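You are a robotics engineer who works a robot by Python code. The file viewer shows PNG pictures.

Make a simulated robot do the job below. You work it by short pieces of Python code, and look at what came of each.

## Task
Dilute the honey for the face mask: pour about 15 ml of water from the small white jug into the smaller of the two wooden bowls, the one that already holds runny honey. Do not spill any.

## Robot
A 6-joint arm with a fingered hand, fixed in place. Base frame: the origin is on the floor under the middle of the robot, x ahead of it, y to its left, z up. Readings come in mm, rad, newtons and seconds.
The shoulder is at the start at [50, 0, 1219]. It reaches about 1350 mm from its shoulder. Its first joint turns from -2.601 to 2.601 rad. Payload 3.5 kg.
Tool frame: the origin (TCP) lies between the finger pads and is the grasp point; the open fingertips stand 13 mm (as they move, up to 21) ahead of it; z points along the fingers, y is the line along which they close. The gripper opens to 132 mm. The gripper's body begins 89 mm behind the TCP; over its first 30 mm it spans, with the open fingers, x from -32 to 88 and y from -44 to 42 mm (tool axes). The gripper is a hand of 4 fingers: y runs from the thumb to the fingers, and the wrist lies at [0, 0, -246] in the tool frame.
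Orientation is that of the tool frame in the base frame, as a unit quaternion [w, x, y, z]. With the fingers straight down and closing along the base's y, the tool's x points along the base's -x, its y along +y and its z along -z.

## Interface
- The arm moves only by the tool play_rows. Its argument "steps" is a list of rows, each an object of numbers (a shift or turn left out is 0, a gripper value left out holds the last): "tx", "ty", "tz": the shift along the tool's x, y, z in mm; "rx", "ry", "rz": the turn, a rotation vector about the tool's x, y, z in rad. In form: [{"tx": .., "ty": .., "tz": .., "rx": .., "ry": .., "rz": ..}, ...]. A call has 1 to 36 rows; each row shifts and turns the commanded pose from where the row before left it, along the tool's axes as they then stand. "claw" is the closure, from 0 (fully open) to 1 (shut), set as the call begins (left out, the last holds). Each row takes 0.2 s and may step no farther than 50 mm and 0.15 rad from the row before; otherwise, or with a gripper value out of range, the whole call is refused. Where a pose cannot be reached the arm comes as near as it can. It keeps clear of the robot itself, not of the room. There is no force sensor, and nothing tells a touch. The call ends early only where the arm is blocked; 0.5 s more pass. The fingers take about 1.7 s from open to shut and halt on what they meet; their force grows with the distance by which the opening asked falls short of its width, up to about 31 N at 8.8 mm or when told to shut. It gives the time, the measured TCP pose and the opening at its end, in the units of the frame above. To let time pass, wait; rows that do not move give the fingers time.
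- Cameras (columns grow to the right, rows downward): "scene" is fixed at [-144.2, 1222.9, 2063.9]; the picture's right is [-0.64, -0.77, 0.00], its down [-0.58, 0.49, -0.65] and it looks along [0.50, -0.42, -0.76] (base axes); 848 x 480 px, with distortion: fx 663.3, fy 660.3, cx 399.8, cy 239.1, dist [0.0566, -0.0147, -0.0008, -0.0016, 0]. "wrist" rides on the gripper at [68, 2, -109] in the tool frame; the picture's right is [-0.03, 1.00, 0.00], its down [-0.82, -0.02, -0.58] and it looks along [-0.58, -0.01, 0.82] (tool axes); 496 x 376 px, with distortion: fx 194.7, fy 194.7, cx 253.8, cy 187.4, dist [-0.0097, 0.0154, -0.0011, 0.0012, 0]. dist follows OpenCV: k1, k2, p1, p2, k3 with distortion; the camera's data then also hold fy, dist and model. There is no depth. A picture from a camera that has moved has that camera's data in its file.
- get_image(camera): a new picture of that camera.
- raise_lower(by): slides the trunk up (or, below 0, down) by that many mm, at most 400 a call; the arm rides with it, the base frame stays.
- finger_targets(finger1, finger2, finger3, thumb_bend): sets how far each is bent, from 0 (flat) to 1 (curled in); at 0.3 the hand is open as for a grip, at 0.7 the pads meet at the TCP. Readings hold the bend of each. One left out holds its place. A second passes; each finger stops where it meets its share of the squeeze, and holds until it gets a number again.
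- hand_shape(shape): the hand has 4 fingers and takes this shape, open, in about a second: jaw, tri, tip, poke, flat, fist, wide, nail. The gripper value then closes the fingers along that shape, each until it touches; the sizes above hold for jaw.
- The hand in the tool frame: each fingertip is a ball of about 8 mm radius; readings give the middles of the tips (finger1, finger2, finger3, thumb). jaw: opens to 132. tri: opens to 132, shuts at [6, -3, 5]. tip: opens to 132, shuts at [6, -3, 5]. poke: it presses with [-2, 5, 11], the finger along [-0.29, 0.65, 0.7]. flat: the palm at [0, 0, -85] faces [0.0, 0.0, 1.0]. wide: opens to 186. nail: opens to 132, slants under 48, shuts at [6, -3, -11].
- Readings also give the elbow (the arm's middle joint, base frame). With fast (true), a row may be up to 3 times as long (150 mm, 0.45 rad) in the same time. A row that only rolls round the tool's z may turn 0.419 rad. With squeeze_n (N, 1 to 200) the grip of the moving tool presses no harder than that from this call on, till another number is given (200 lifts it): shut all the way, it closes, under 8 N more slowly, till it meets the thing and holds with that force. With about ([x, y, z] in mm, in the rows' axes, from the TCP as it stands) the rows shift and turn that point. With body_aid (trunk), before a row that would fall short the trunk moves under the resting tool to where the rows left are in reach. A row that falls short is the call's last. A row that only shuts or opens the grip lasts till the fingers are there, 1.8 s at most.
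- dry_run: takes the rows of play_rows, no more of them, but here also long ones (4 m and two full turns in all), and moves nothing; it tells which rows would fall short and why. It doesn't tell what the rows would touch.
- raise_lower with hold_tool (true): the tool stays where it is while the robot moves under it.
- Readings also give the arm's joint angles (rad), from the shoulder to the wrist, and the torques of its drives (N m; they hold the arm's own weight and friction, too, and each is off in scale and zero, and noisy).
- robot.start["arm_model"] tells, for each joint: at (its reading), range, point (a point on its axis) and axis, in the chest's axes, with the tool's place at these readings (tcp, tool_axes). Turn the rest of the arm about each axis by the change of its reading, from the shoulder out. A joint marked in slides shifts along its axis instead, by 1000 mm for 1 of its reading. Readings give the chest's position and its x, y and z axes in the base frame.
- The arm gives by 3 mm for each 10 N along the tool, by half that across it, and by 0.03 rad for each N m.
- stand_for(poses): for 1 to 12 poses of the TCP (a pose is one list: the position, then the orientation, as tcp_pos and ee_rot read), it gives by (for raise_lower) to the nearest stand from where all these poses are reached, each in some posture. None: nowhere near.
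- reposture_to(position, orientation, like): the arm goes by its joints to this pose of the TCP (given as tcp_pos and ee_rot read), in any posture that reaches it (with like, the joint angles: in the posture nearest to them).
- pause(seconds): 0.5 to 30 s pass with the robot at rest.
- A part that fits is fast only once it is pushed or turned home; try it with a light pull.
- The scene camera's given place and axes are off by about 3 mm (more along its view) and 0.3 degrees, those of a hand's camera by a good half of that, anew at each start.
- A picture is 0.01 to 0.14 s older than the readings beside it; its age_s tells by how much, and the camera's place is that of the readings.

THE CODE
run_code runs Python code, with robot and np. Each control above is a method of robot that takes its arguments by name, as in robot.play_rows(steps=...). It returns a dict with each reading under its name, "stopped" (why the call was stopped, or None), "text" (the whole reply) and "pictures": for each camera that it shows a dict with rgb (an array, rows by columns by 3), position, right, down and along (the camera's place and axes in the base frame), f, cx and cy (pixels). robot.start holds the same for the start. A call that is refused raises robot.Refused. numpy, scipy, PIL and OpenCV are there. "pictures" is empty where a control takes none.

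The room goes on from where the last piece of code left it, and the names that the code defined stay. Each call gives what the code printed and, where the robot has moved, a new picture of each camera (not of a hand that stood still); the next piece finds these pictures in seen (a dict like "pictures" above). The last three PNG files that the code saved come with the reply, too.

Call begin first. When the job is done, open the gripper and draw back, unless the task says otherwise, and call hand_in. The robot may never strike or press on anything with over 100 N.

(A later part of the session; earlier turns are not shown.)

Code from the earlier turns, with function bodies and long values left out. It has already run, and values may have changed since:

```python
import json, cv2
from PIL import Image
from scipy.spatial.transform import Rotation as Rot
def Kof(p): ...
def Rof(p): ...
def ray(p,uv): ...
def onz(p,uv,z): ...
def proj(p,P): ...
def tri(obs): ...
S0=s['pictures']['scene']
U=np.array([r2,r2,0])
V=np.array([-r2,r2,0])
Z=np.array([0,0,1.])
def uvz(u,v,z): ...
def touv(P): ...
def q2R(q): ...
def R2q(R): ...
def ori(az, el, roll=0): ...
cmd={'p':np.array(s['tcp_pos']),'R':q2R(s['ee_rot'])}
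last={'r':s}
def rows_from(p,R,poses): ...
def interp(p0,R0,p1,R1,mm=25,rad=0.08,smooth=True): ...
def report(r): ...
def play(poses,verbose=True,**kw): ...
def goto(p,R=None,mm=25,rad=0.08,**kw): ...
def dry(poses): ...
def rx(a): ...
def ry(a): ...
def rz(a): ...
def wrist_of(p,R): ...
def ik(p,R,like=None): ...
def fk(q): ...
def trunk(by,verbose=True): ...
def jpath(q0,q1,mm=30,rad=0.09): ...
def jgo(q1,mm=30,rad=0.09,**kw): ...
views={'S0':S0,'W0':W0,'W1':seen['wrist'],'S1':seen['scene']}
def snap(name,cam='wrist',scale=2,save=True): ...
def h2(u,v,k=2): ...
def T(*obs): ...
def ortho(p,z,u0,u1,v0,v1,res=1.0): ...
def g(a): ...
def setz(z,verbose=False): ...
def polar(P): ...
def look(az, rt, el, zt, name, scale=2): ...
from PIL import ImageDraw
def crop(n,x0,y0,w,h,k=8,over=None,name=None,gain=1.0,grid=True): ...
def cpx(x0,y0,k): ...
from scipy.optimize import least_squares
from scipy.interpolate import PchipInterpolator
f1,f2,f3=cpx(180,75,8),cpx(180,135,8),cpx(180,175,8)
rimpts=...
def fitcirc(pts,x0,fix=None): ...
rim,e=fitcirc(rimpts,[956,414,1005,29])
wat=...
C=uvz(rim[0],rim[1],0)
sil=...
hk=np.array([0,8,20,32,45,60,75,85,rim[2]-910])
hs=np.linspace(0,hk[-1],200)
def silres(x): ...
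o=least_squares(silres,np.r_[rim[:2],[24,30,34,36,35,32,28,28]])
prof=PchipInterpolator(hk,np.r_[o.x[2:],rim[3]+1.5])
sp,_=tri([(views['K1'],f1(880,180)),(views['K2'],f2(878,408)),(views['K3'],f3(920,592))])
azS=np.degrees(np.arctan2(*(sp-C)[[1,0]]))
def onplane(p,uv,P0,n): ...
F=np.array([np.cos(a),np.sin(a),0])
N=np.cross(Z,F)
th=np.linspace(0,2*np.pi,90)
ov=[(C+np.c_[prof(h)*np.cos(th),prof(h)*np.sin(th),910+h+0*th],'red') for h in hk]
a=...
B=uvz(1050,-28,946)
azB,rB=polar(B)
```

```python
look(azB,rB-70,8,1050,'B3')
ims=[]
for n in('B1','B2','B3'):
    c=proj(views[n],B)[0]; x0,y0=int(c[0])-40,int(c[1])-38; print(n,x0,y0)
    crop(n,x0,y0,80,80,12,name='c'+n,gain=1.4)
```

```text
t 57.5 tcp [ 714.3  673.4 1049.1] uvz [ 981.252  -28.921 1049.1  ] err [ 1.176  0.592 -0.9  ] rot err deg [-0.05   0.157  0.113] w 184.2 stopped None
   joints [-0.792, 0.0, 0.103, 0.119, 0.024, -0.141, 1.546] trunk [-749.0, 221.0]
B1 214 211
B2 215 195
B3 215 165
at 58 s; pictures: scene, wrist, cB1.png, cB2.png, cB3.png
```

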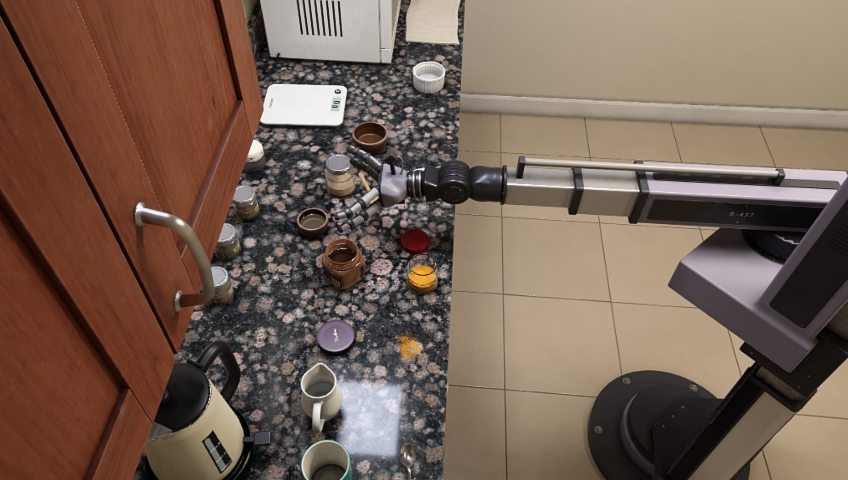

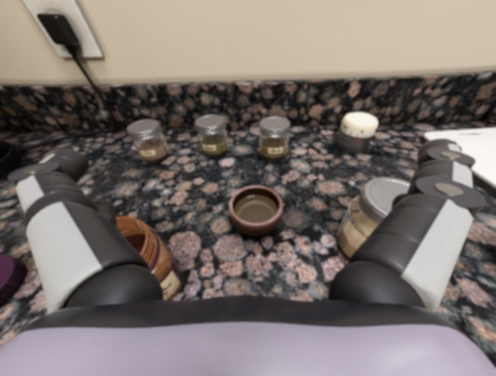

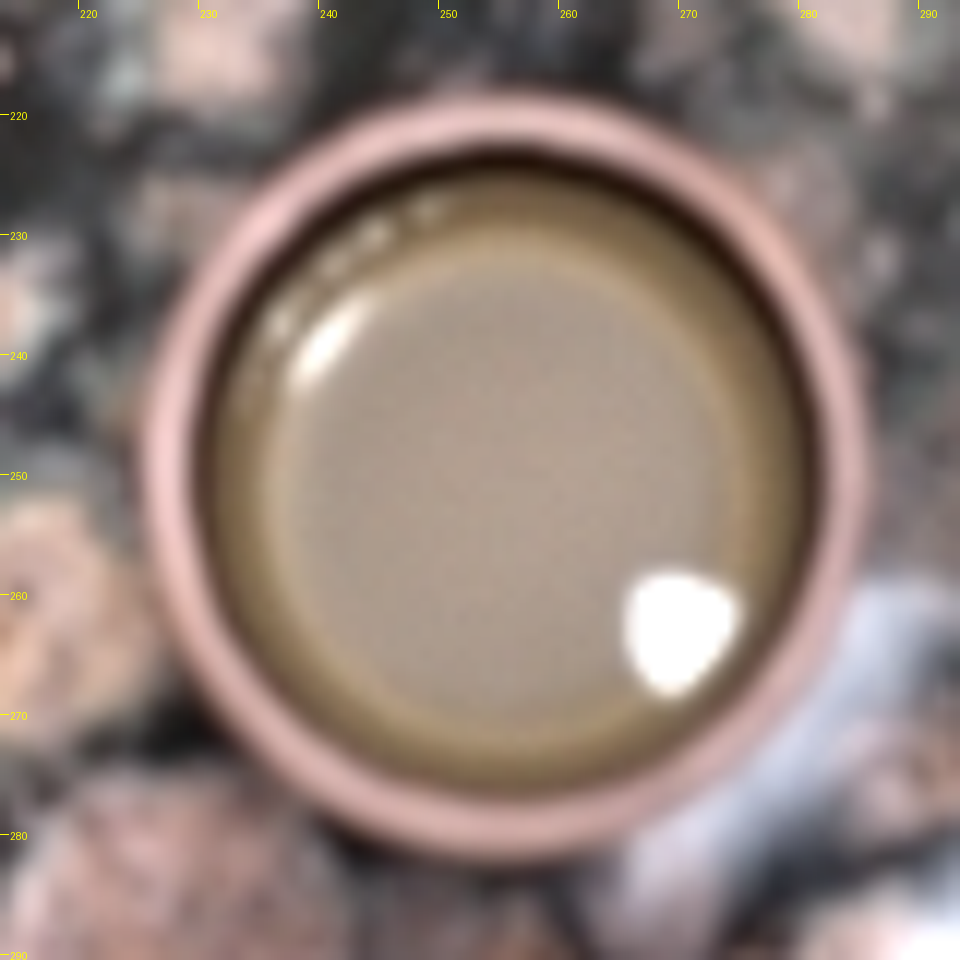

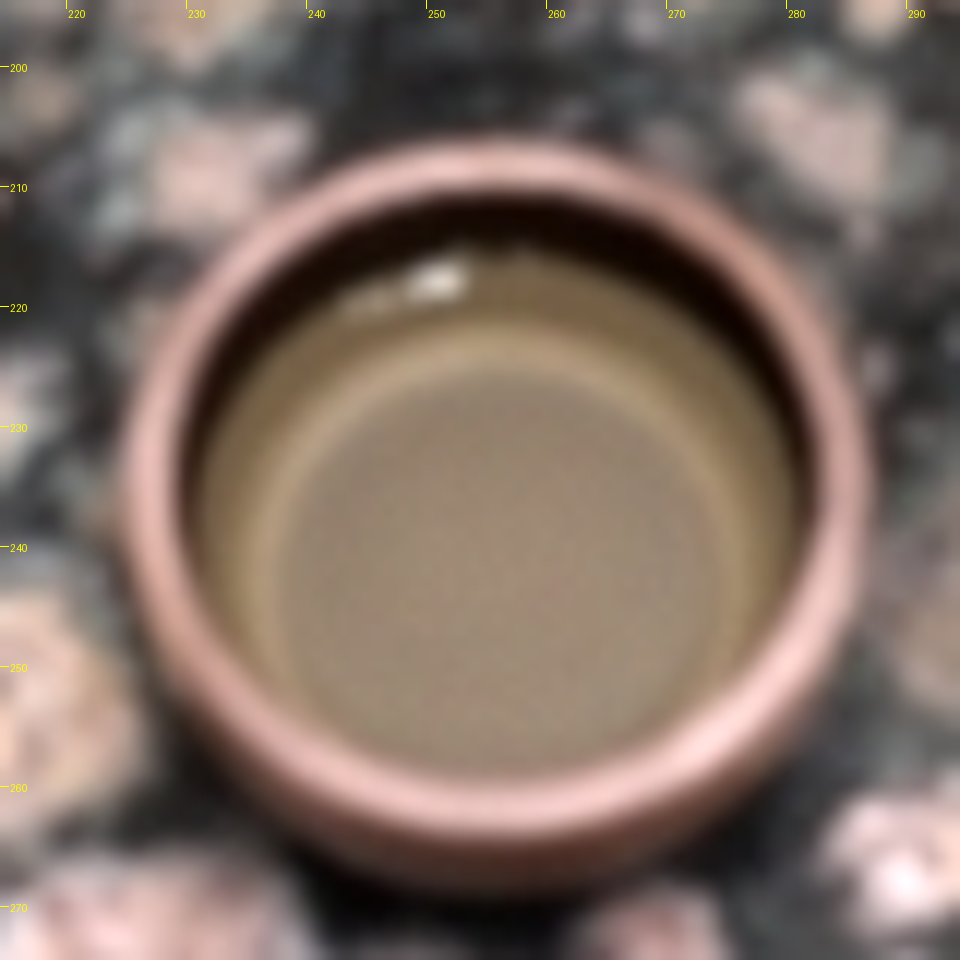

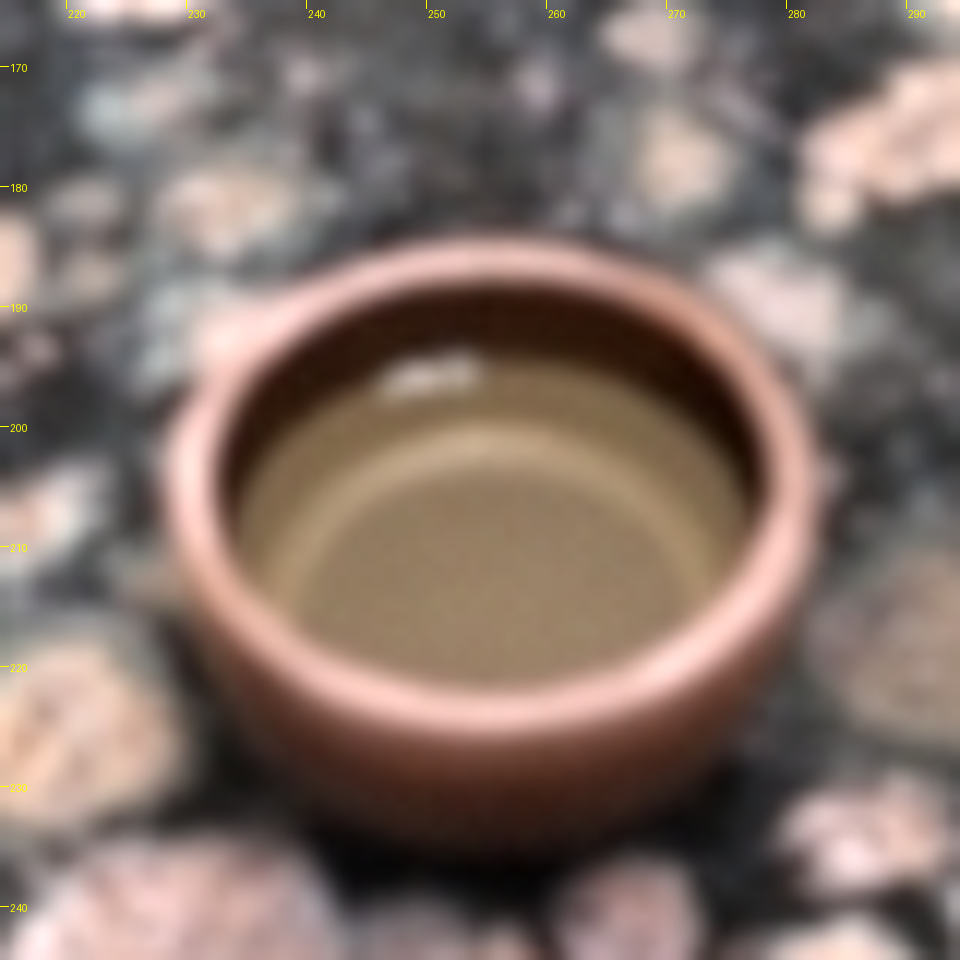

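```python
g1,g2,g3=cpx(214,211,12),cpx(215,195,12),cpx(215,165,12)
brim={'B1':[g1(*q) for q in [(505,118),(270,212),(167,470),(250,715),(505,830),(760,715),(845,475),(750,215)]],
'B2':[g2(*q) for q in [(500,168),(270,255),(152,490),(245,705),(500,805),(745,715),(843,490),(735,255)]],
'B3':[g3(*q) for q in [(495,260),(290,325),(192,480),(280,645),(495,712),(700,650),(792,480),(700,325)]]}
bin_={'B1':[g1(*q) for q in [(505,143),(192,470),(505,800),(822,475)]],'B2':[g2(*q) for q in [(500,193),(178,490),(500,777),(817,490)]],'B3':[g3(*q) for q in [(495,280),(218,480),(495,688),(767,480)]]}
hon={'B1':[g1(*q) for q in [(505,180),(212,480),(800,480),(700,262)]],'B2':[g2(*q) for q in [(510,252),(300,330),(200,510),(700,325),(795,510)]],'B3':[g3(*q) for q in [(510,354),(330,405),(240,510),(660,400),(748,510)]]}
br,e=fitcirc(brim,[1050,-28,946,33]);print(br,e)
print(fitcirc(bin_,[1050,-28,946,30]))
print(fitcirc(hon,[1050,-28,930,30],{0:br[0],1:br[1]}),fitcirc(hon,[1050,-28,930,30]))
mug={'K1':[h2(*q) for q in [(148,203),(200,177),(280,169),(313,179),(280,199),(200,212)]],'K2':[h2(*q) for q in [(172,356),(200,308),(275,283),(320,308),(290,355),(215,378)]],'J1':[h2(*q) for q in [(205,330),(240,270),(300,254),(345,295),(310,352),(245,373)]],'J2':[h2(*q) for q in [(258,228),(330,188),(377,207),(300,248)]]}
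mg,e=fitcirc(mug,[919,553,1008,40]);print('mug',mg,e)
for n,q in [('W3',(555,400)),('W3',(678,390)),('W3',(612,456)),('W3',(622,340))]: print(touv(onz(views[n],h2(*q),975)))
print('scale',[touv(onz(S0,h2(*q),925)) for q in [(540,168),(695,170),(688,250),(520,247)]])
print('scale w',T(('S0',h2(688,250)),('W1',(198,56))),T(('S0',h2(695,170)),('W1',(272,23))))
```

```text
[1051.321  -28.526  945.099   32.292] 0.49391940802739936
(array([1051.096,  -28.453,  945.363,   29.637]), np.float64(0.48574924927656177))
(array([1051.323,  -28.516,  932.953,   29.105]), np.float64(0.3961699843546773)) (array([1051.8  ,  -28.281,  932.284,   29.143]), np.float64(0.3924832507836958))
mug [ 920.889  557.38  1006.292   38.139] 0.7718627622318813
[946.265 141.708 975.   ]
[971.695  55.76  975.   ]
[914.684  96.717 975.   ]
[1003.463   99.807  975.   ]
scale [array([1268.136, -554.751,  925.   ]), array([1050.508, -571.327,  925.   ]), array([1035.302, -396.976,  925.   ]), array([1257.465, -381.875,  925.   ])]
scale w (array([1031.286, -380.878,  936.416]), array([1.8, 1.8])) (array([1045.007, -549.057,  935.327]), array([5.3, 5.3]))
at 58 s; pictures: none, as the robot has not moved
```

```python
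print('kettle base',[touv(onz(views['K3'],h2(*q),925)) for q in [(402,260),(500,322),(597,255)]],'switch',touv(onz(views['K3'],h2(450,342),930)))
print('kettle handle',T(('K2',h2(655,60)),('K3',h2(718,45))),T(('K2',h2(615,250)),('K3',h2(635,270))))
obst={'mug':(921,557.4,40,1008),'honey':(960,99,48,996),'lidjar':(1005,-155,36,1012),'turm':(795,100,35,985),'bowl':(1051.3,-28.5,36,946),'bigbowl':(945,-310,45,955),'purple':(953,268,38,928),
'kettle':(1150,535,88,1170),'khandle':(1135,420,25,1150),'sp1':(1215,165,28,990),'sp2':(1228,60,28,990),'sp3':(1215,-55,28,990),'timer':(1235,-205,35,990)}
def handpts(open_=82):
    P=[]
    for z in np.linspace(-138,-85,6):
        for x in(-35,0,35):
            for y in(-44,0,44): P.append((x,y,z))
    for a in np.linspace(0,1,7):
        for x in(-28,28):
            for sg in(-1,1): P.append((x,sg*(44+(open_-44)*min(1,a*1.6)),-85+a*104))
    for z in np.linspace(-246,-138,8):
        rr=55 if z<-200 else 38
        for t in np.linspace(0,2*np.pi,12,endpoint=False): P.append((rr*np.cos(t),rr*np.sin(t),z))
    for x in(50,88):
        for y in(-25,25):
            for z in(-125,-90): P.append((x,y,z))
    return np.array(P,float)
def clear(poses,pts,skip=()):
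    out={}
    for p,R in poses:
        W=p+pts@R.T; u,v,z=W@U,W@V,W[:,2]
        for n,(a,b,r,zt) in obst.items():
            if n in skip: continue
            dr=np.hypot(u-a,v-b)-r; dz=z-zt
            d=np.where((dr>0)&(dz>0),np.hypot(dr,dz),np.maximum(dr,dz)).min()
            out[n]=min(out.get(n,1e9),d)
        out['counter']=min(out.get('counter',1e9),(z-910).min())
    return {k:round(float(v)) for k,v in out.items() if v<60}
jugC=uvz(957,417.3,910); azS=-40.5
Rg=ori(-37,47); pg=jugC+[0,0,53]-11*Rg[:,2]
qg=ik(pg,Rg); print(qg,np.degrees(qg[[0,3,4,5]]))
print(clear([(pg,Rg)],handpts(75)))
setz(1290)
q0=ik(cmd['p'],cmd['R']); q1=qg.copy(); q1[2]=1290
qm=q1.copy(); qm[1]=900; qm[0]=-np.radians(70)
print(clear(jpath(q0,qm)+jpath(qm,q1),handpts(82)))
robot.hand_shape(shape='jaw')
jgo(qm,mm=40,rad=0.12); jgo(q1,mm=30)
```

```text
kettle base [array([1097.213,  584.068,  925.   ]), array([1074.109,  479.369,  925.   ]), array([1169.763,  433.741,  925.   ])] switch [1039.658  503.947  930.   ]
kettle handle (array([1135.583,  402.326, 1089.702]), array([1.7, 1.7])) (array([1113.897,  399.382,  978.942]), array([0.9, 0.9]))
[  -1.395 1094.297 1151.25    -0.694   -1.885   -2.786] [ -79.925  -39.741 -107.989 -159.623]
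{'mug': 12, 'kettle': 54, 'counter': 28}
{'honey': 45, 'turm': 58, 'kettle': 47}
t 76.8 tcp [ 473.8  723.3 1109.8] uvz [ 846.478  176.423 1109.8  ] err [1.216 0.327 0.006] rot err deg [ 0.069 -0.146 -0.026] w 131.9 stopped None
   joints [-1.22, 0.0, 0.204, 0.216, -0.693, -1.883, -2.784] trunk [-955.0, 15.0]
t 80.1 tcp [ 377.3  978.  1108.8] uvz [ 958.342  424.759 1108.8  ] err [ 1.666  1.708 -0.994] rot err deg [-0.27  -0.131 -0.313] w 131.9 stopped None
   joints [-1.395, 0.0, 0.304, 0.316, -0.696, -1.892, -2.786] trunk [-955.0, 15.0]
at 80 s; pictures: scene, wrist
```

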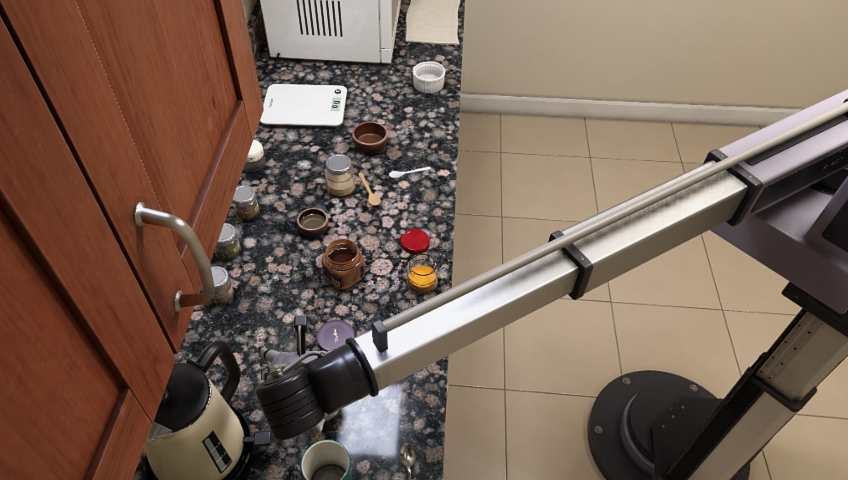

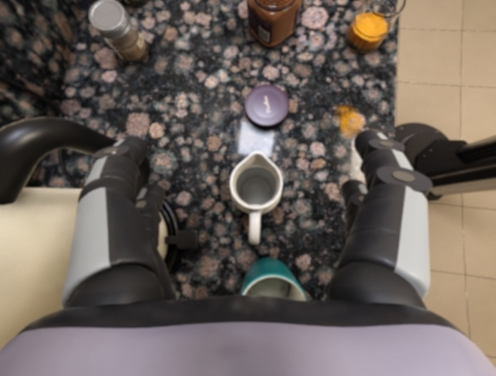

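```python
snap('G0',save=False)
setz(1215,True); robot.pause(seconds=0.5); snap('G1',save=False)
def jugpts(Rj,pj,n=60):
    th=np.linspace(0,2*np.pi,n); P=[np.c_[29.6*np.cos(th),29.6*np.sin(th),100.7+0*th],[[38,0,101]],[[-x,0,93] for x in range(36,75,4)]]
    return pj+np.vstack(P)@Rj.T
Rj0=rz(np.radians(azS))
a=np.hstack([np.array(crop(n,190,110,130,160,6,[(jugpts(Rj0,jugC),'red')])) for n in('G0','G1')]); Image.fromarray(a).save('fit.png')
# jug interior model -> volume kept at a tilt
gx,gy,gz=np.meshgrid(np.arange(-45,45.1,1),np.arange(-40,40.1,1),np.arange(4.5,100.6,1),indexing='ij')
ang=np.abs(np.arctan2(gy,gx)); rin=prof(gz)-3.0+8.3*np.clip((gz-76)/25,0,1)**1.2*np.exp(-(ang/0.42)**2)
ins=np.hypot(gx,gy)<rin; IX,IZ=gx[ins],gz[ins]
hh=np.linspace(70,101,40); xx=prof(np.minimum(hh,100.6))-3.0+8.3*np.clip((hh-76)/25,0,1)**1.2
def keep(t):
    t=np.radians(t); crest=np.max(-xx*np.sin(t)+hh*np.cos(t)); return np.sum(-IX*np.sin(t)+IZ*np.cos(t)<crest)/1000
print([(h,np.sum(IZ<h)/1000) for h in(40,44,48,52,101)])
print([(t,round(keep(t),1)) for t in range(44,76,2)])
Rtj=Rj0.T@Rg; ptj=Rj0.T@(pg-jugC)
lip=np.array([39,0,101.])
def pourpose(az,t,P):
    Rj=rz(np.radians(az))@ry(np.radians(t)); pj=P-Rj@lip
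    return pj+Rj@ptj,Rj@Rtj
Bc=uvz(1051.3,-28.5,970)
for az in(-55,-45,30,45):
    for t in(0,30,55,62,68):
        q=ik(*pourpose(az,t,Bc)); print(az,t,np.round(q[1:3]),np.round(np.degrees(q[[0,3,4,5]])))
```

```text
t 81.5 tcp [ 377.   977.6 1035.1] uvz [ 957.847  424.688 1035.1  ] err [1.366 1.308 0.306] rot err deg [-0.27  -0.131 -0.313] w 131.9 stopped None
   joints [-1.395, 0.0, 0.302, 0.314, -0.696, -1.89, -2.786] trunk [-880.0, 90.0]
[(40, np.float64(114.992)), (44, np.float64(130.228)), (48, np.float64(145.408)), (52, np.float64(160.092)), (101, np.float64(290.716))]
[(44, np.float64(196.3)), (46, np.float64(187.5)), (48, np.float64(178.1)), (50, np.float64(168.3)), (52, np.float64(157.8)), (54, np.float64(146.9)), (56, np.float64(135.2)), (58, np.float64(123.3)), (60, np.float64(111.2)), (62, np.float64(99.9)), (64, np.float64(89.3)), (66, np.float64(79.4)), (68, np.float64(70.1)), (70, np.float64(61.7)), (72, np.float64(54.0)), (74, np.float64(46.9))]
-55 0 [1065. 1110.] [ -57.  -42. -102. -166.]
-55 30 [1033. 1199.] [ -52.  -13.  -91. -166.]
-55 55 [1007. 1226.] [ -46.   11.  -85. -172.]
-55 62 [1001. 1225.] [ -44.   18.  -85. -174.]
-55 68 [ 998. 1221.] [ -43.   25.  -84. -176.]
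-45 0 [1029. 1110.] [ -57.  -43.  -96. -173.]
-45 30 [1013. 1199.] [ -52.  -13.  -89. -176.]
-45 55 [1005. 1226.] [-46.  12. -87. 178.]
-45 62 [1005. 1225.] [-44.  19. -88. 177.]
-45 68 [1006. 1221.] [-43.  25. -89. 175.]
30 0 [ 808. 1110.] [-49. -14. -49. 110.]
30 30 [ 902. 1199.] [-47.  -1. -77. 104.]
30 55 [1005. 1226.] [ -45.    5. -101.  103.]
30 62 [1036. 1225.] [ -44.    7. -108.  103.]
30 68 [1061. 1221.] [ -44.    9. -114.  104.]
45 0 [ 802. 1110.] [-45.   4. -47.  85.]
45 30 [ 901. 1199.] [-45.   3. -77.  87.]
45 55 [1008. 1226.] [ -45.    2. -102.   88.]
45 62 [1039. 1225.] [ -45.    2. -109.   88.]
45 68 [1066. 1221.] [ -45.    3. -115.   88.]
at 82 s; pictures: scene, wrist, fit.png
```

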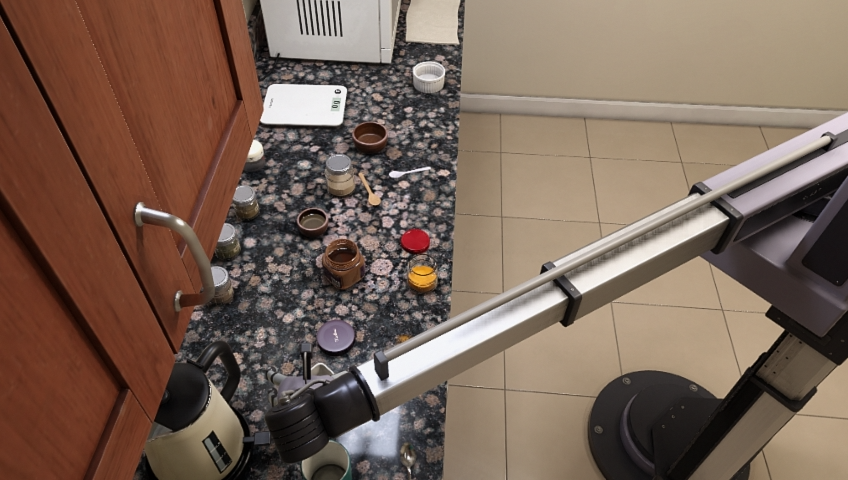

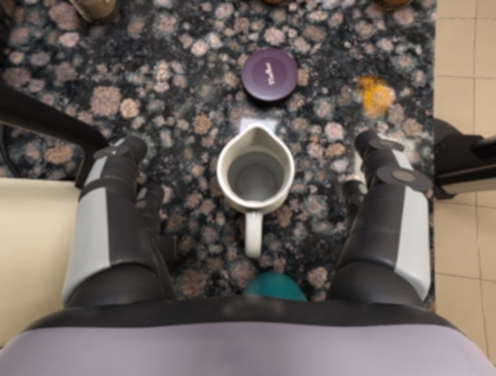

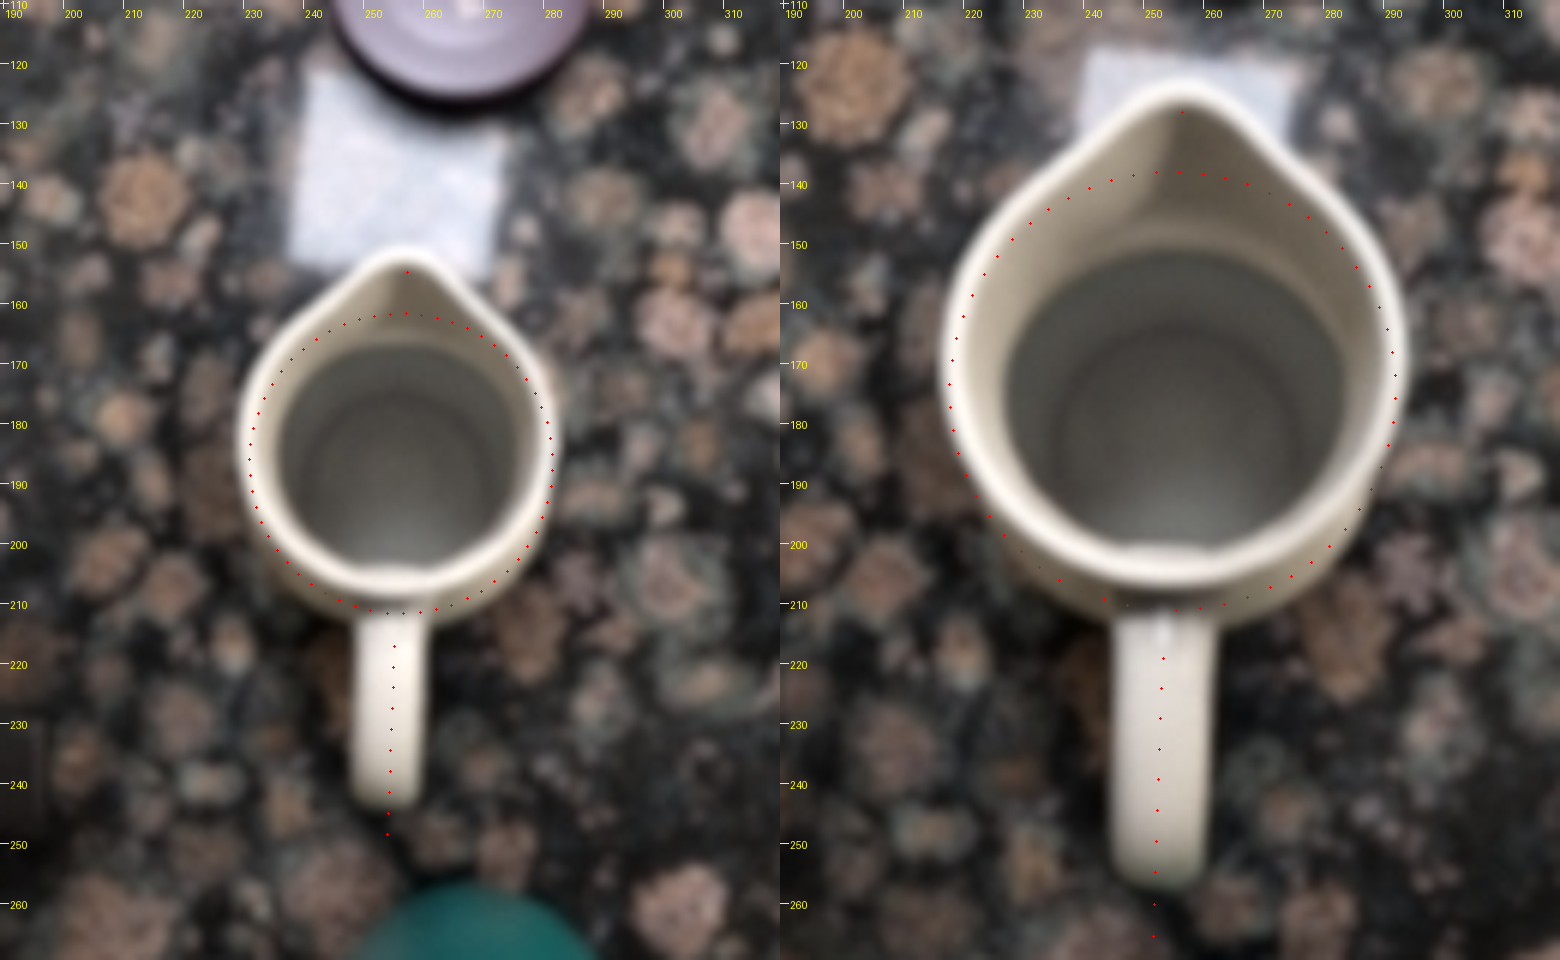

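```python
names=['W1','W2','W3','W4','J1','J2','J4','K1','K2','K3','B1','B2','B3','G0','G1']
hm=np.zeros((376,496),np.uint8); hm[8:285,8:488]=1
mw=hm.copy(); cv2.fillPoly(mw,[np.array([(0,150),(95,140),(175,300),(0,330)]),np.array([(496,140),(410,130),(322,300),(496,330)])],0)
mj=hm.copy(); cv2.fillPoly(mj,[np.array([(55,300),(70,170),(120,125),(160,135),(185,300)]),np.array([(440,300),(440,170),(380,122),(345,128),(320,300)])],0)
def vmask(n): return mj if n in('W1','G0','G1') else mw
obs=[]
win=cv2.createHanningWindow((64,64),cv2.CV_32F)
for u0 in range(750,1290,40):
    for v0 in range(-400,520,40):
        box=(u0,u0+64,v0,v0+64); cs=[uvz(a,b,910) for a in box[:2] for b in box[2:]]+[uvz(u0+32,v0+32,910)]
        pat={}
        for n in names+['S0']:
            p=views[n]
            if ((np.array(cs)-p['position'])@p['along']).min()<50: continue
            uv=proj(p,cs).round().astype(int); Hh,Ww=p['rgb'].shape[:2]
            if uv.min()<0 or uv[:,0].max()>=Ww or uv[:,1].max()>=Hh: continue
            if n!='S0' and (not vmask(n)[uv[:,1],uv[:,0]].all() or np.linalg.norm(cs[4]-p['position'])>480): continue
            pat[n]=cv2.GaussianBlur(g(ortho(p,910,*box)),(0,0),1.2)
        ks=list(pat)
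        for i in range(len(ks)):
            for j in range(i+1,len(ks)):
                A,Bq=pat[ks[i]],pat[ks[j]]; m=12
                cc=cv2.matchTemplate(Bq,A[m:-m,m:-m],cv2.TM_CCOEFF_NORMED); y,x=np.unravel_index(cc.argmax(),cc.shape)
                if cc.max()<0.85 or min(x,y)<1 or max(x,y)>2*m-1: continue
                sx=(cc[y,x-1]-cc[y,x+1])/(2*(cc[y,x-1]-2*cc[y,x]+cc[y,x+1])); sy=(cc[y-1,x]-cc[y+1,x])/(2*(cc[y-1,x]-2*cc[y,x]+cc[y+1,x]))
                dx,dy=x+sx-m,y+sy-m
                obs.append((ks[i],ray(views[ks[i]],proj(views[ks[i]],cs[4])[0])[1],ks[j],ray(views[ks[j]],proj(views[ks[j]],uvz(u0+32-dy,v0+32-dx,910))[0])[1]))
print(len(obs))
RR={n:Rof(views[n]) for n in names+['S0']}
def arr(k):
    n=[o[k] for o in obs]; R=np.array([RR[a] for a in n]); d=np.einsum('nij,ni->nj',R,np.array([o[k+1] for o in obs]))
    return R,d,np.array([views[a]['position'] for a in n]),np.array([a=='S0' for a in n])
A0,A1=arr(0),arr(2)
def hit(A,x):
    R,d,o,sc=A
    dd=np.where(sc[:,None],Rot.from_rotvec(x[10:13]).apply(d),Rot.from_rotvec(x[3:6]).apply(d)); t=np.where(sc[:,None],x[7:10],x[0:3])
    D=np.einsum('nij,nj->ni',R,dd); O=o+np.einsum('nij,nj->ni',R,t)
    return (O+D*((x[6]-O[:,2])/D[:,2])[:,None])[:,:2]
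def res(x): return np.r_[(hit(A0,x)-hit(A1,x)).ravel()*0.3,x[:3]/2,x[3:6]/0.0035,x[7:10]/4,x[10:13]/0.006]
x0=np.r_[np.zeros(6),910,np.zeros(6)]
o=least_squares(res,x0,loss='soft_l1',f_scale=0.6,x_scale=np.r_[1,1,1,.003,.003,.003,1,1,1,1,.003,.003,.003])
cal=o.x; print(cal[:3],np.degrees(cal[3:6]),cal[6],cal[7:10],np.degrees(cal[10:]))
print('median resid',np.median(np.linalg.norm(hit(A0,x0)-hit(A1,x0),axis=1)),np.median(np.linalg.norm(hit(A0,cal)-hit(A1,cal),axis=1)))
```

```text
1229
[ 1.443  0.373 -2.239] [-0.263  0.228  0.1  ] 910.5714416477957 [-1.657 -1.462 -1.768] [-0.285  0.183  0.11 ]
median resid 3.4509407021758625 1.095218014962435
at 82 s; pictures: none, as the robot has not moved
```

```python
def fixcam(p):
    if p.get('fixed'): return p
    sc=p['rgb'].shape[1]>600; R=Rof(p); q=dict(p)
    t,w=(cal[7:10],cal[10:13]) if sc else (cal[:3],cal[3:6])
    R2=R@Rot.from_rotvec(w).as_matrix()
    q.update(position=np.array(p['position'])+R@t,right=R2[:,0],down=R2[:,1],along=R2[:,2],fixed=True); return q
for n in views: views[n]=fixcam(views[n])
def snap(name,cam='wrist',scale=2,save=False):
    r=robot.get_image(camera=cam); p=fixcam(r['pictures'][cam]); views[name]=p
    p['tcp']=np.array(last['r']['tcp_pos']); p['Rt']=q2R(last['r']['ee_rot'])
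    if save: Image.fromarray(p['rgb']).resize((p['rgb'].shape[1]*scale,p['rgb'].shape[0]*scale),Image.LANCZOS).save(name+'.png')
    return p
k0=cpx(190,110,6)
rimpts['G1']=[k0(X-780,Y) for X,Y in [(950,370),(985,255),(1400,360),(1365,245),(1000,495),(1080,555),(1170,574),(1270,550),(1355,485)]]
rimpts['G0']=[k0(X,Y) for X,Y in [(245,445),(270,360),(553,440),(525,355),(285,540),(395,590),(510,540)]]
rim,e=fitcirc(rimpts,[956,414,1005,29]); print('rim',rim,e)
sp=T(('K1',f1(880,180)),('K2',f2(878,408)),('K3',f3(920,592)),('G1',k0(1180-780,90)),('G0',k0(405,254)));print('spout',sp)
print('water',fitcirc({'K2':wat['K2']},[956,414,958,33],{0:rim[0],1:rim[1],3:34}))
br,e=fitcirc(brim,[1050,-28,946,33]);print('bowl',br,e)
hn,e=fitcirc(hon,[1050,-28,930,30],{0:br[0],1:br[1]});print('honey',hn,e)
print('mug',fitcirc(mug,[919,553,1008,40]))
jugC=uvz(rim[0],rim[1],910.5)
print('spout az',np.degrees(np.arctan2(*(uvz(*sp[0])-jugC)[[1,0]])),'handle',np.degrees(np.arctan2(*(jugC-onz(views['G1'],k0(1157-780,880),990))[[1,0]])),np.linalg.norm((jugC-onz(views['G1'],k0(1157-780,885),990))[:2]))
print('jug in tool frame at end of descent',Rg.T@(jugC+[0,0,53]-pg))
```

```text
rim [ 955.692  414.027 1011.448   29.68 ] 0.6598960989029036
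spout (array([ 958.512,  376.539, 1011.47 ]), array([0.9, 0.7, 0. , 0.2, 0.2]))
water (array([955.692, 414.027, 951.078,  34.   ]), np.float64(0.08925429377387284))
bowl [1049.205  -30.811  944.905   32.458] 0.4597680730844968
honey [1049.207  -30.802  932.342   29.343] 0.35073957851000237
mug (array([ 920.828,  555.403, 1006.01 ,   38.259]), np.float64(0.7595605683741601))
spout az -40.69801073474805 handle -40.05451757538031 73.30809460028865
jug in tool frame at end of descent [ 2.578  1.751 12.72 ]
at 82 s; pictures: none, as the robot has not moved
```

```python
azS=-40.4; Rj0=rz(np.radians(azS))
pg=jugC+[0,0,52]-11*Rg[:,2]
r=goto([pg[0],pg[1],cmd['p'][2]],Rg,claw=0.15)
print(r['fingertips'],r['bend'])
zg=wrist_of(pg,Rg)[2]
setz(zg+25,True); snap('G2',save=True)
setz(zg,True); print(last['r']['joint torques'])
```

```text
t 82.7 tcp [ 377.8  974.8 1035. ] uvz [ 956.433  422.143 1035.   ] err [0.777 1.748 0.206] rot err deg [-0.014  0.165 -0.381] w 121.9 stopped None
   joints [-1.391, 0.0, 0.3, 0.312, -0.693, -1.888, -2.786] trunk [-880.0, 90.0]
[[17.8, 67.3, 5.9], [-17.4, 66.8, 6.3], [-17.4, -67.3, 6.0], [17.8, -67.5, 5.0]] [0.34, 0.34, 0.34, 0.33]
t 83.6 tcp [378.1 973.4 994.4] uvz [955.655 420.941 994.4  ] err [ 1.077  0.348 -1.145] rot err deg [-0.196 -0.043 -0.428] w 110.7 stopped None
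   joints [-1.393, 0.0, 0.3, 0.312, -0.696, -1.89, -2.786] trunk [-841.0, 129.0]
t 84.4 tcp [377.7 974.2 970.2] uvz [955.938 421.789 970.2  ] err [ 0.677  1.148 -0.345] rot err deg [-0.196 -0.043 -0.428] w 110.7 stopped None
   joints [-1.393, 0.0, 0.3, 0.312, -0.696, -1.89, -2.786] trunk [-816.0, 154.0]
[0.09, 0.04, 0.42, 0.6, -0.49, -0.36, 0.03]
at 84 s; pictures: scene, wrist, G2.png
```

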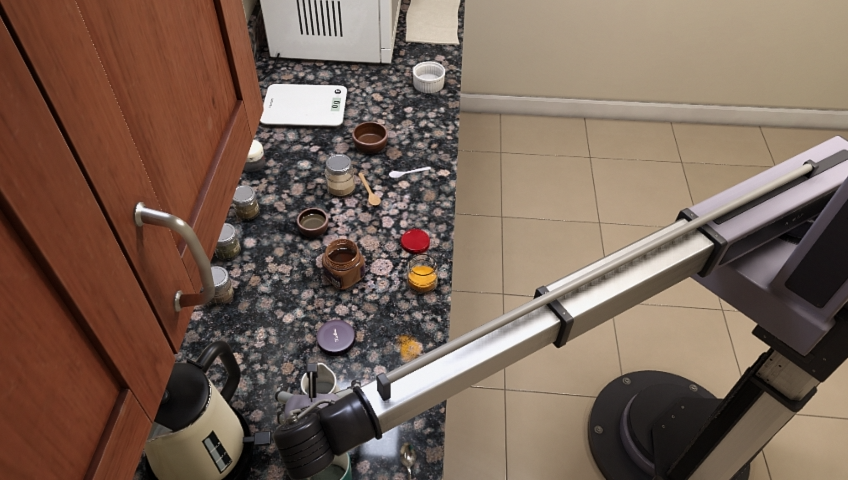

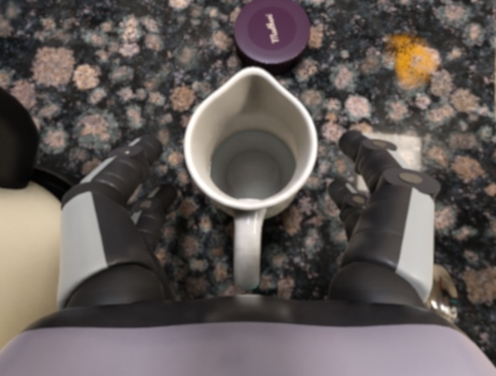

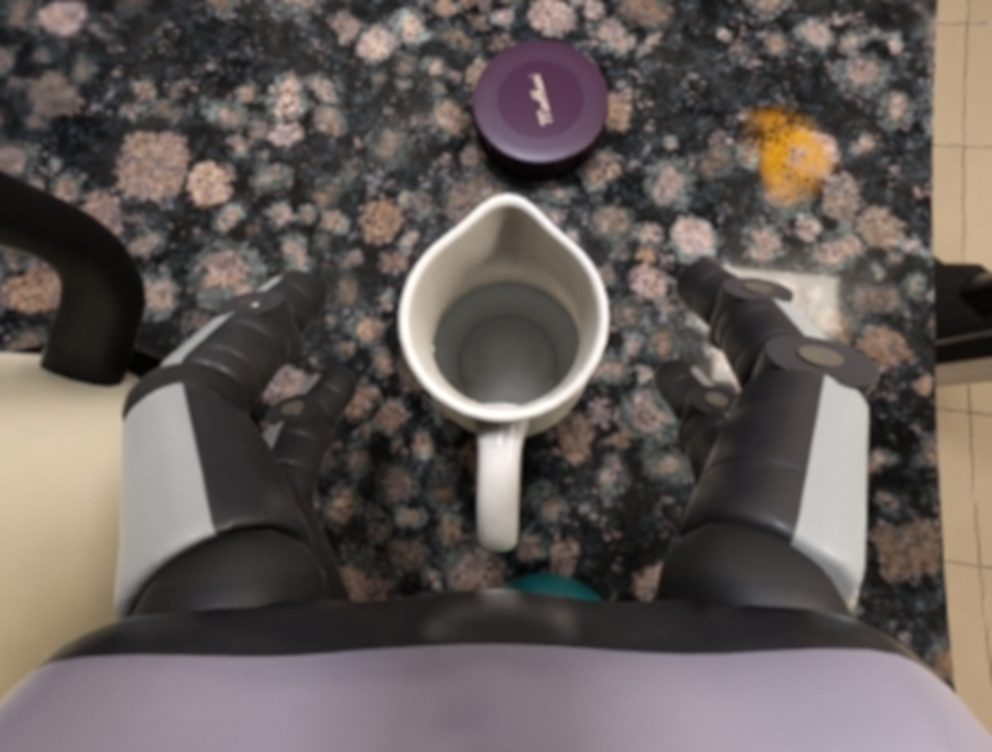

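```python
def hold(n=1,**kw): return play([(cmd['p'],cmd['R'])]*n,**kw)
r=hold(3,claw=0.34)
def tipsj(r,Rj,pj): return (np.array(r['tcp_pos'])+np.array(r['fingertips'])@q2R(r['ee_rot']).T-pj)@Rj
print(r['fingertips']); print(tipsj(r,Rj0,jugC))
snap('G3'); crop('G3',150,50,210,250,4,[(jugpts(Rj0,jugC),'red')],name='fit')
```

```text
t 86.2 tcp [379.6 973.5 969.6] uvz [956.786 419.951 969.6  ] err [ 2.577  0.448 -0.945] rot err deg [-0.196 -0.043 -0.428] w 87.6 stopped None
   joints [-1.393, 0.0, 0.3, 0.312, -0.695, -1.89, -2.786] trunk [-816.0, 154.0]
[[17.5, 52.1, 5.1], [-17.8, 52.2, 4.8], [-17.9, -52.4, 4.6], [17.8, -51.8, 5.2]]
[[ 13.117 -49.602  67.467]
 [-12.798 -51.102  43.543]
 [-18.431  53.346  43.383]
 [  8.016  54.173  67.363]]
at 86 s; pictures: scene, wrist, fit.png
```

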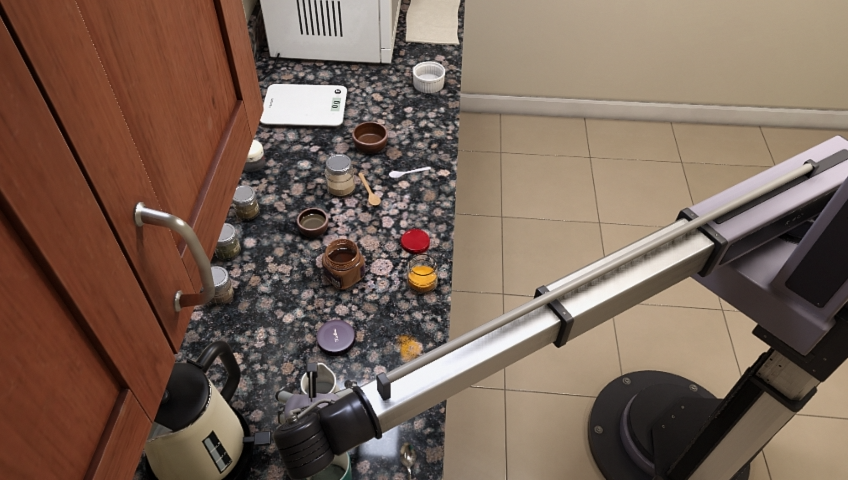

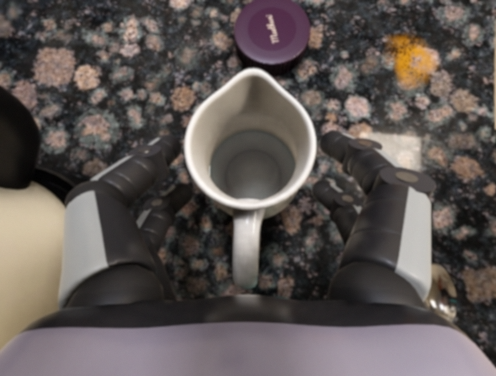

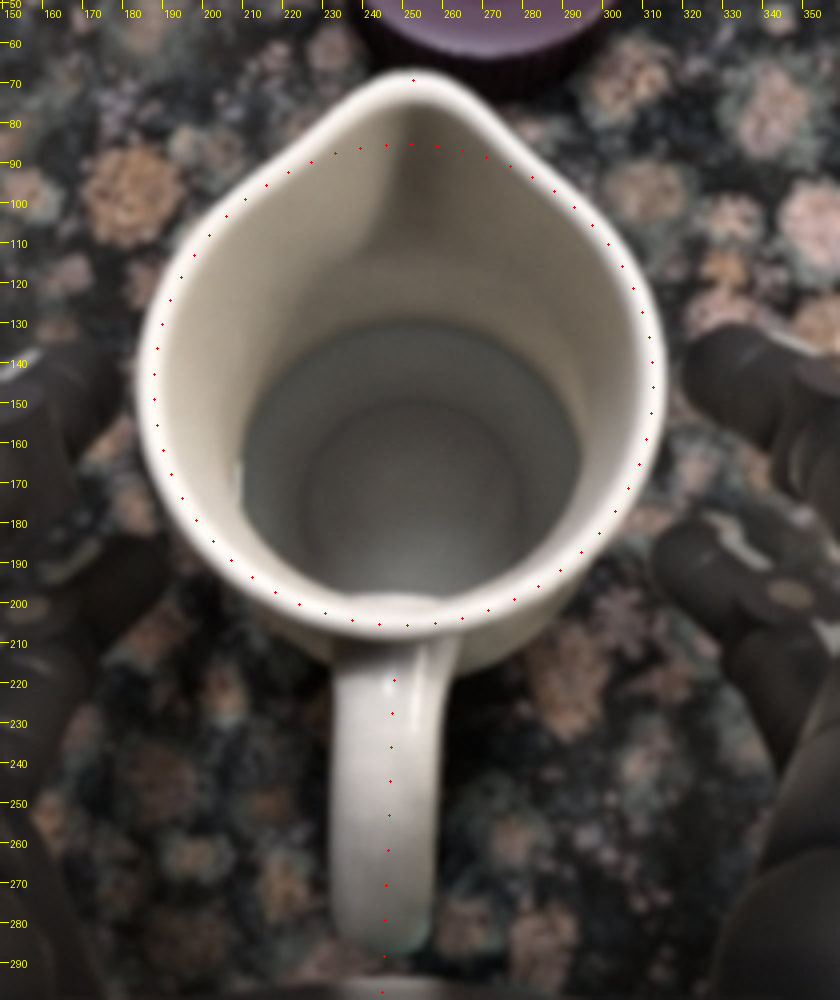

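```python
goto(cmd['p']+Rj0@np.array([4,-0.8,0]))
trunk(-4)
print(clear([(cmd['p'],cmd['R'])],handpts(70)))
r=hold(3,claw=1.0,squeeze_n=25)
r=robot.pause(seconds=1.0); report(r)
print(r['fingertips'],r['bend']); print(tipsj(r,Rj0,jugC))
snap('G4'); crop('G4',150,50,210,250,4,[(jugpts(Rj0,jugC),'red')],name='fit')
```

```text
t 86.8 tcp [380.9 970.1 971.8] uvz [955.301 416.627 971.8  ] err [1.349 0.249 1.255] rot err deg [-0.196 -0.043 -0.428] w 87.8 stopped None
   joints [-1.389, 0.0, 0.3, 0.312, -0.696, -1.888, -2.789] trunk [-816.0, 154.0]
t 87.5 tcp [380.3 970.3 966.6] uvz [955.018 417.193 966.6  ] err [0.749 0.449 0.055] rot err deg [-0.196 -0.043 -0.428] w 87.8 stopped None
   joints [-1.389, 0.0, 0.3, 0.312, -0.696, -1.888, -2.789] trunk [-812.0, 158.0]
{'mug': 14, 'counter': 24}
t 89.7 tcp [380.4 970.1 966.7] uvz [954.948 416.981 966.7  ] err [0.849 0.249 0.155] rot err deg [-0.087  0.077 -0.266] w 55.9 stopped None
   joints [-1.389, 0.0, 0.3, 0.312, -0.695, -1.887, -2.787] trunk [-812.0, 158.0]
t 90.7 tcp [380.4 970.  966.6] uvz [954.877 416.91  966.6  ] err [0.849 0.149 0.055] rot err deg [-0.162  0.058 -0.441] w 55.9 stopped None
   joints [-1.389, 0.0, 0.3, 0.312, -0.693, -1.887, -2.787] trunk [-812.0, 158.0]
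[[17.8, 32.8, 4.7], [-18.2, 38.8, 5.2], [-18.2, -41.2, 5.6], [18.9, -34.1, 5.8]] [0.55, 0.52, 0.5, 0.53]
[[ 14.947 -32.475  64.911]
 [-10.67  -39.879  39.987]
 [-14.527  40.027  39.465]
 [ 13.046  34.415  64.666]]
at 91 s; pictures: scene, wrist, fit.png
```

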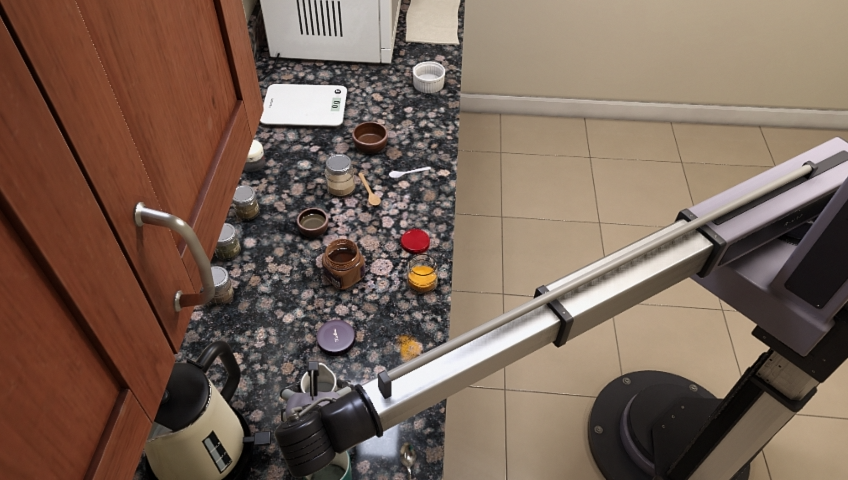

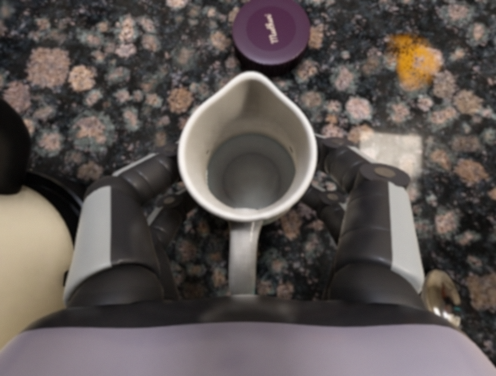

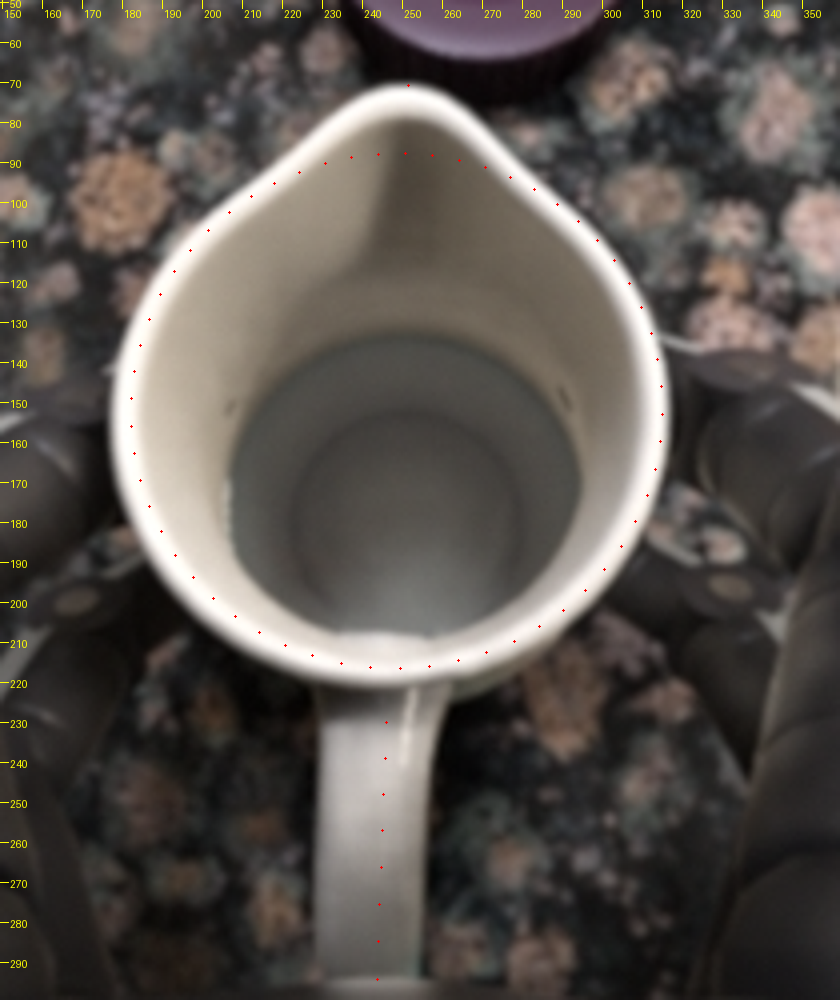

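```python
pT=np.array(last['r']['tcp_pos']);RT=q2R(last['r']['ee_rot'])
Rjt=RT.T@Rj0; pjt=RT.T@(jugC-pT)   # jug in the tool frame
grip0=(cmd['p'].copy(),cmd['R'].copy())
def jugnow():
    R=q2R(last['r']['ee_rot']); return R@Rjt,np.array(last['r']['tcp_pos'])+R@pjt
trunk(15); report(robot.pause(seconds=1.0)); snap('G5')
print(last['r']['fingertips'])
d=np.abs(g(views['G5']['rgb'])-g(views['G4']['rgb']))
a=np.hstack([np.array(crop(n,160,50,180,200,5)) for n in('G4','G5')]); Image.fromarray(a).save('fit.png')
def shift(a,b,box=(200,65,105,40)):
    x,y,w,h=box; A=g(views[a]['rgb']);Bq=g(views[b]['rgb']); m=8
    A=np.clip(A,150,255);Bq=np.clip(Bq,150,255)
    cc=cv2.matchTemplate(Bq[y-m:y+h+m,x-m:x+w+m],A[y:y+h,x:x+w],cv2.TM_CCOEFF_NORMED); j,i=np.unravel_index(cc.argmax(),cc.shape)
    i=min(max(i,1),2*m-1);j=min(max(j,1),2*m-1)
    sx=(cc[j,i-1]-cc[j,i+1])/(2*(cc[j,i-1]-2*cc[j,i]+cc[j,i+1])); sy=(cc[j-1,i]-cc[j+1,i])/(2*(cc[j-1,i]-2*cc[j,i]+cc[j+1,i]))
    return round(i+sx-m,2),round(j+sy-m,2),round(float(cc.max()),2)
print(shift('G4','G5'),shift('G4','G5',(200,190,100,35)))
```

```text
t 91.6 tcp [380.7 971.6 982.2] uvz [956.221 417.829 982.2  ] err [1.149 1.749 0.655] rot err deg [-0.41  -0.084 -0.252] w 55.8 stopped None
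   joints [-1.389, 0.0, 0.3, 0.312, -0.698, -1.888, -2.789] trunk [-827.0, 143.0]
t 92.6 tcp [380.7 971.3 982.5] uvz [956.008 417.617 982.5  ] err [1.149 1.449 0.955] rot err deg [-0.317 -0.272 -0.334] w 55.8 stopped None
   joints [-1.389, 0.0, 0.3, 0.312, -0.7, -1.888, -2.789] trunk [-827.0, 143.0]
[[17.8, 32.8, 4.7], [-18.5, 37.7, 5.4], [-18.5, -39.8, 5.0], [18.9, -34.1, 5.8]]
(np.float64(0.04), np.float64(1.26), 0.99) (np.float64(0.29), np.float64(1.88), 0.99)
at 93 s; pictures: scene, wrist, fit.png
```

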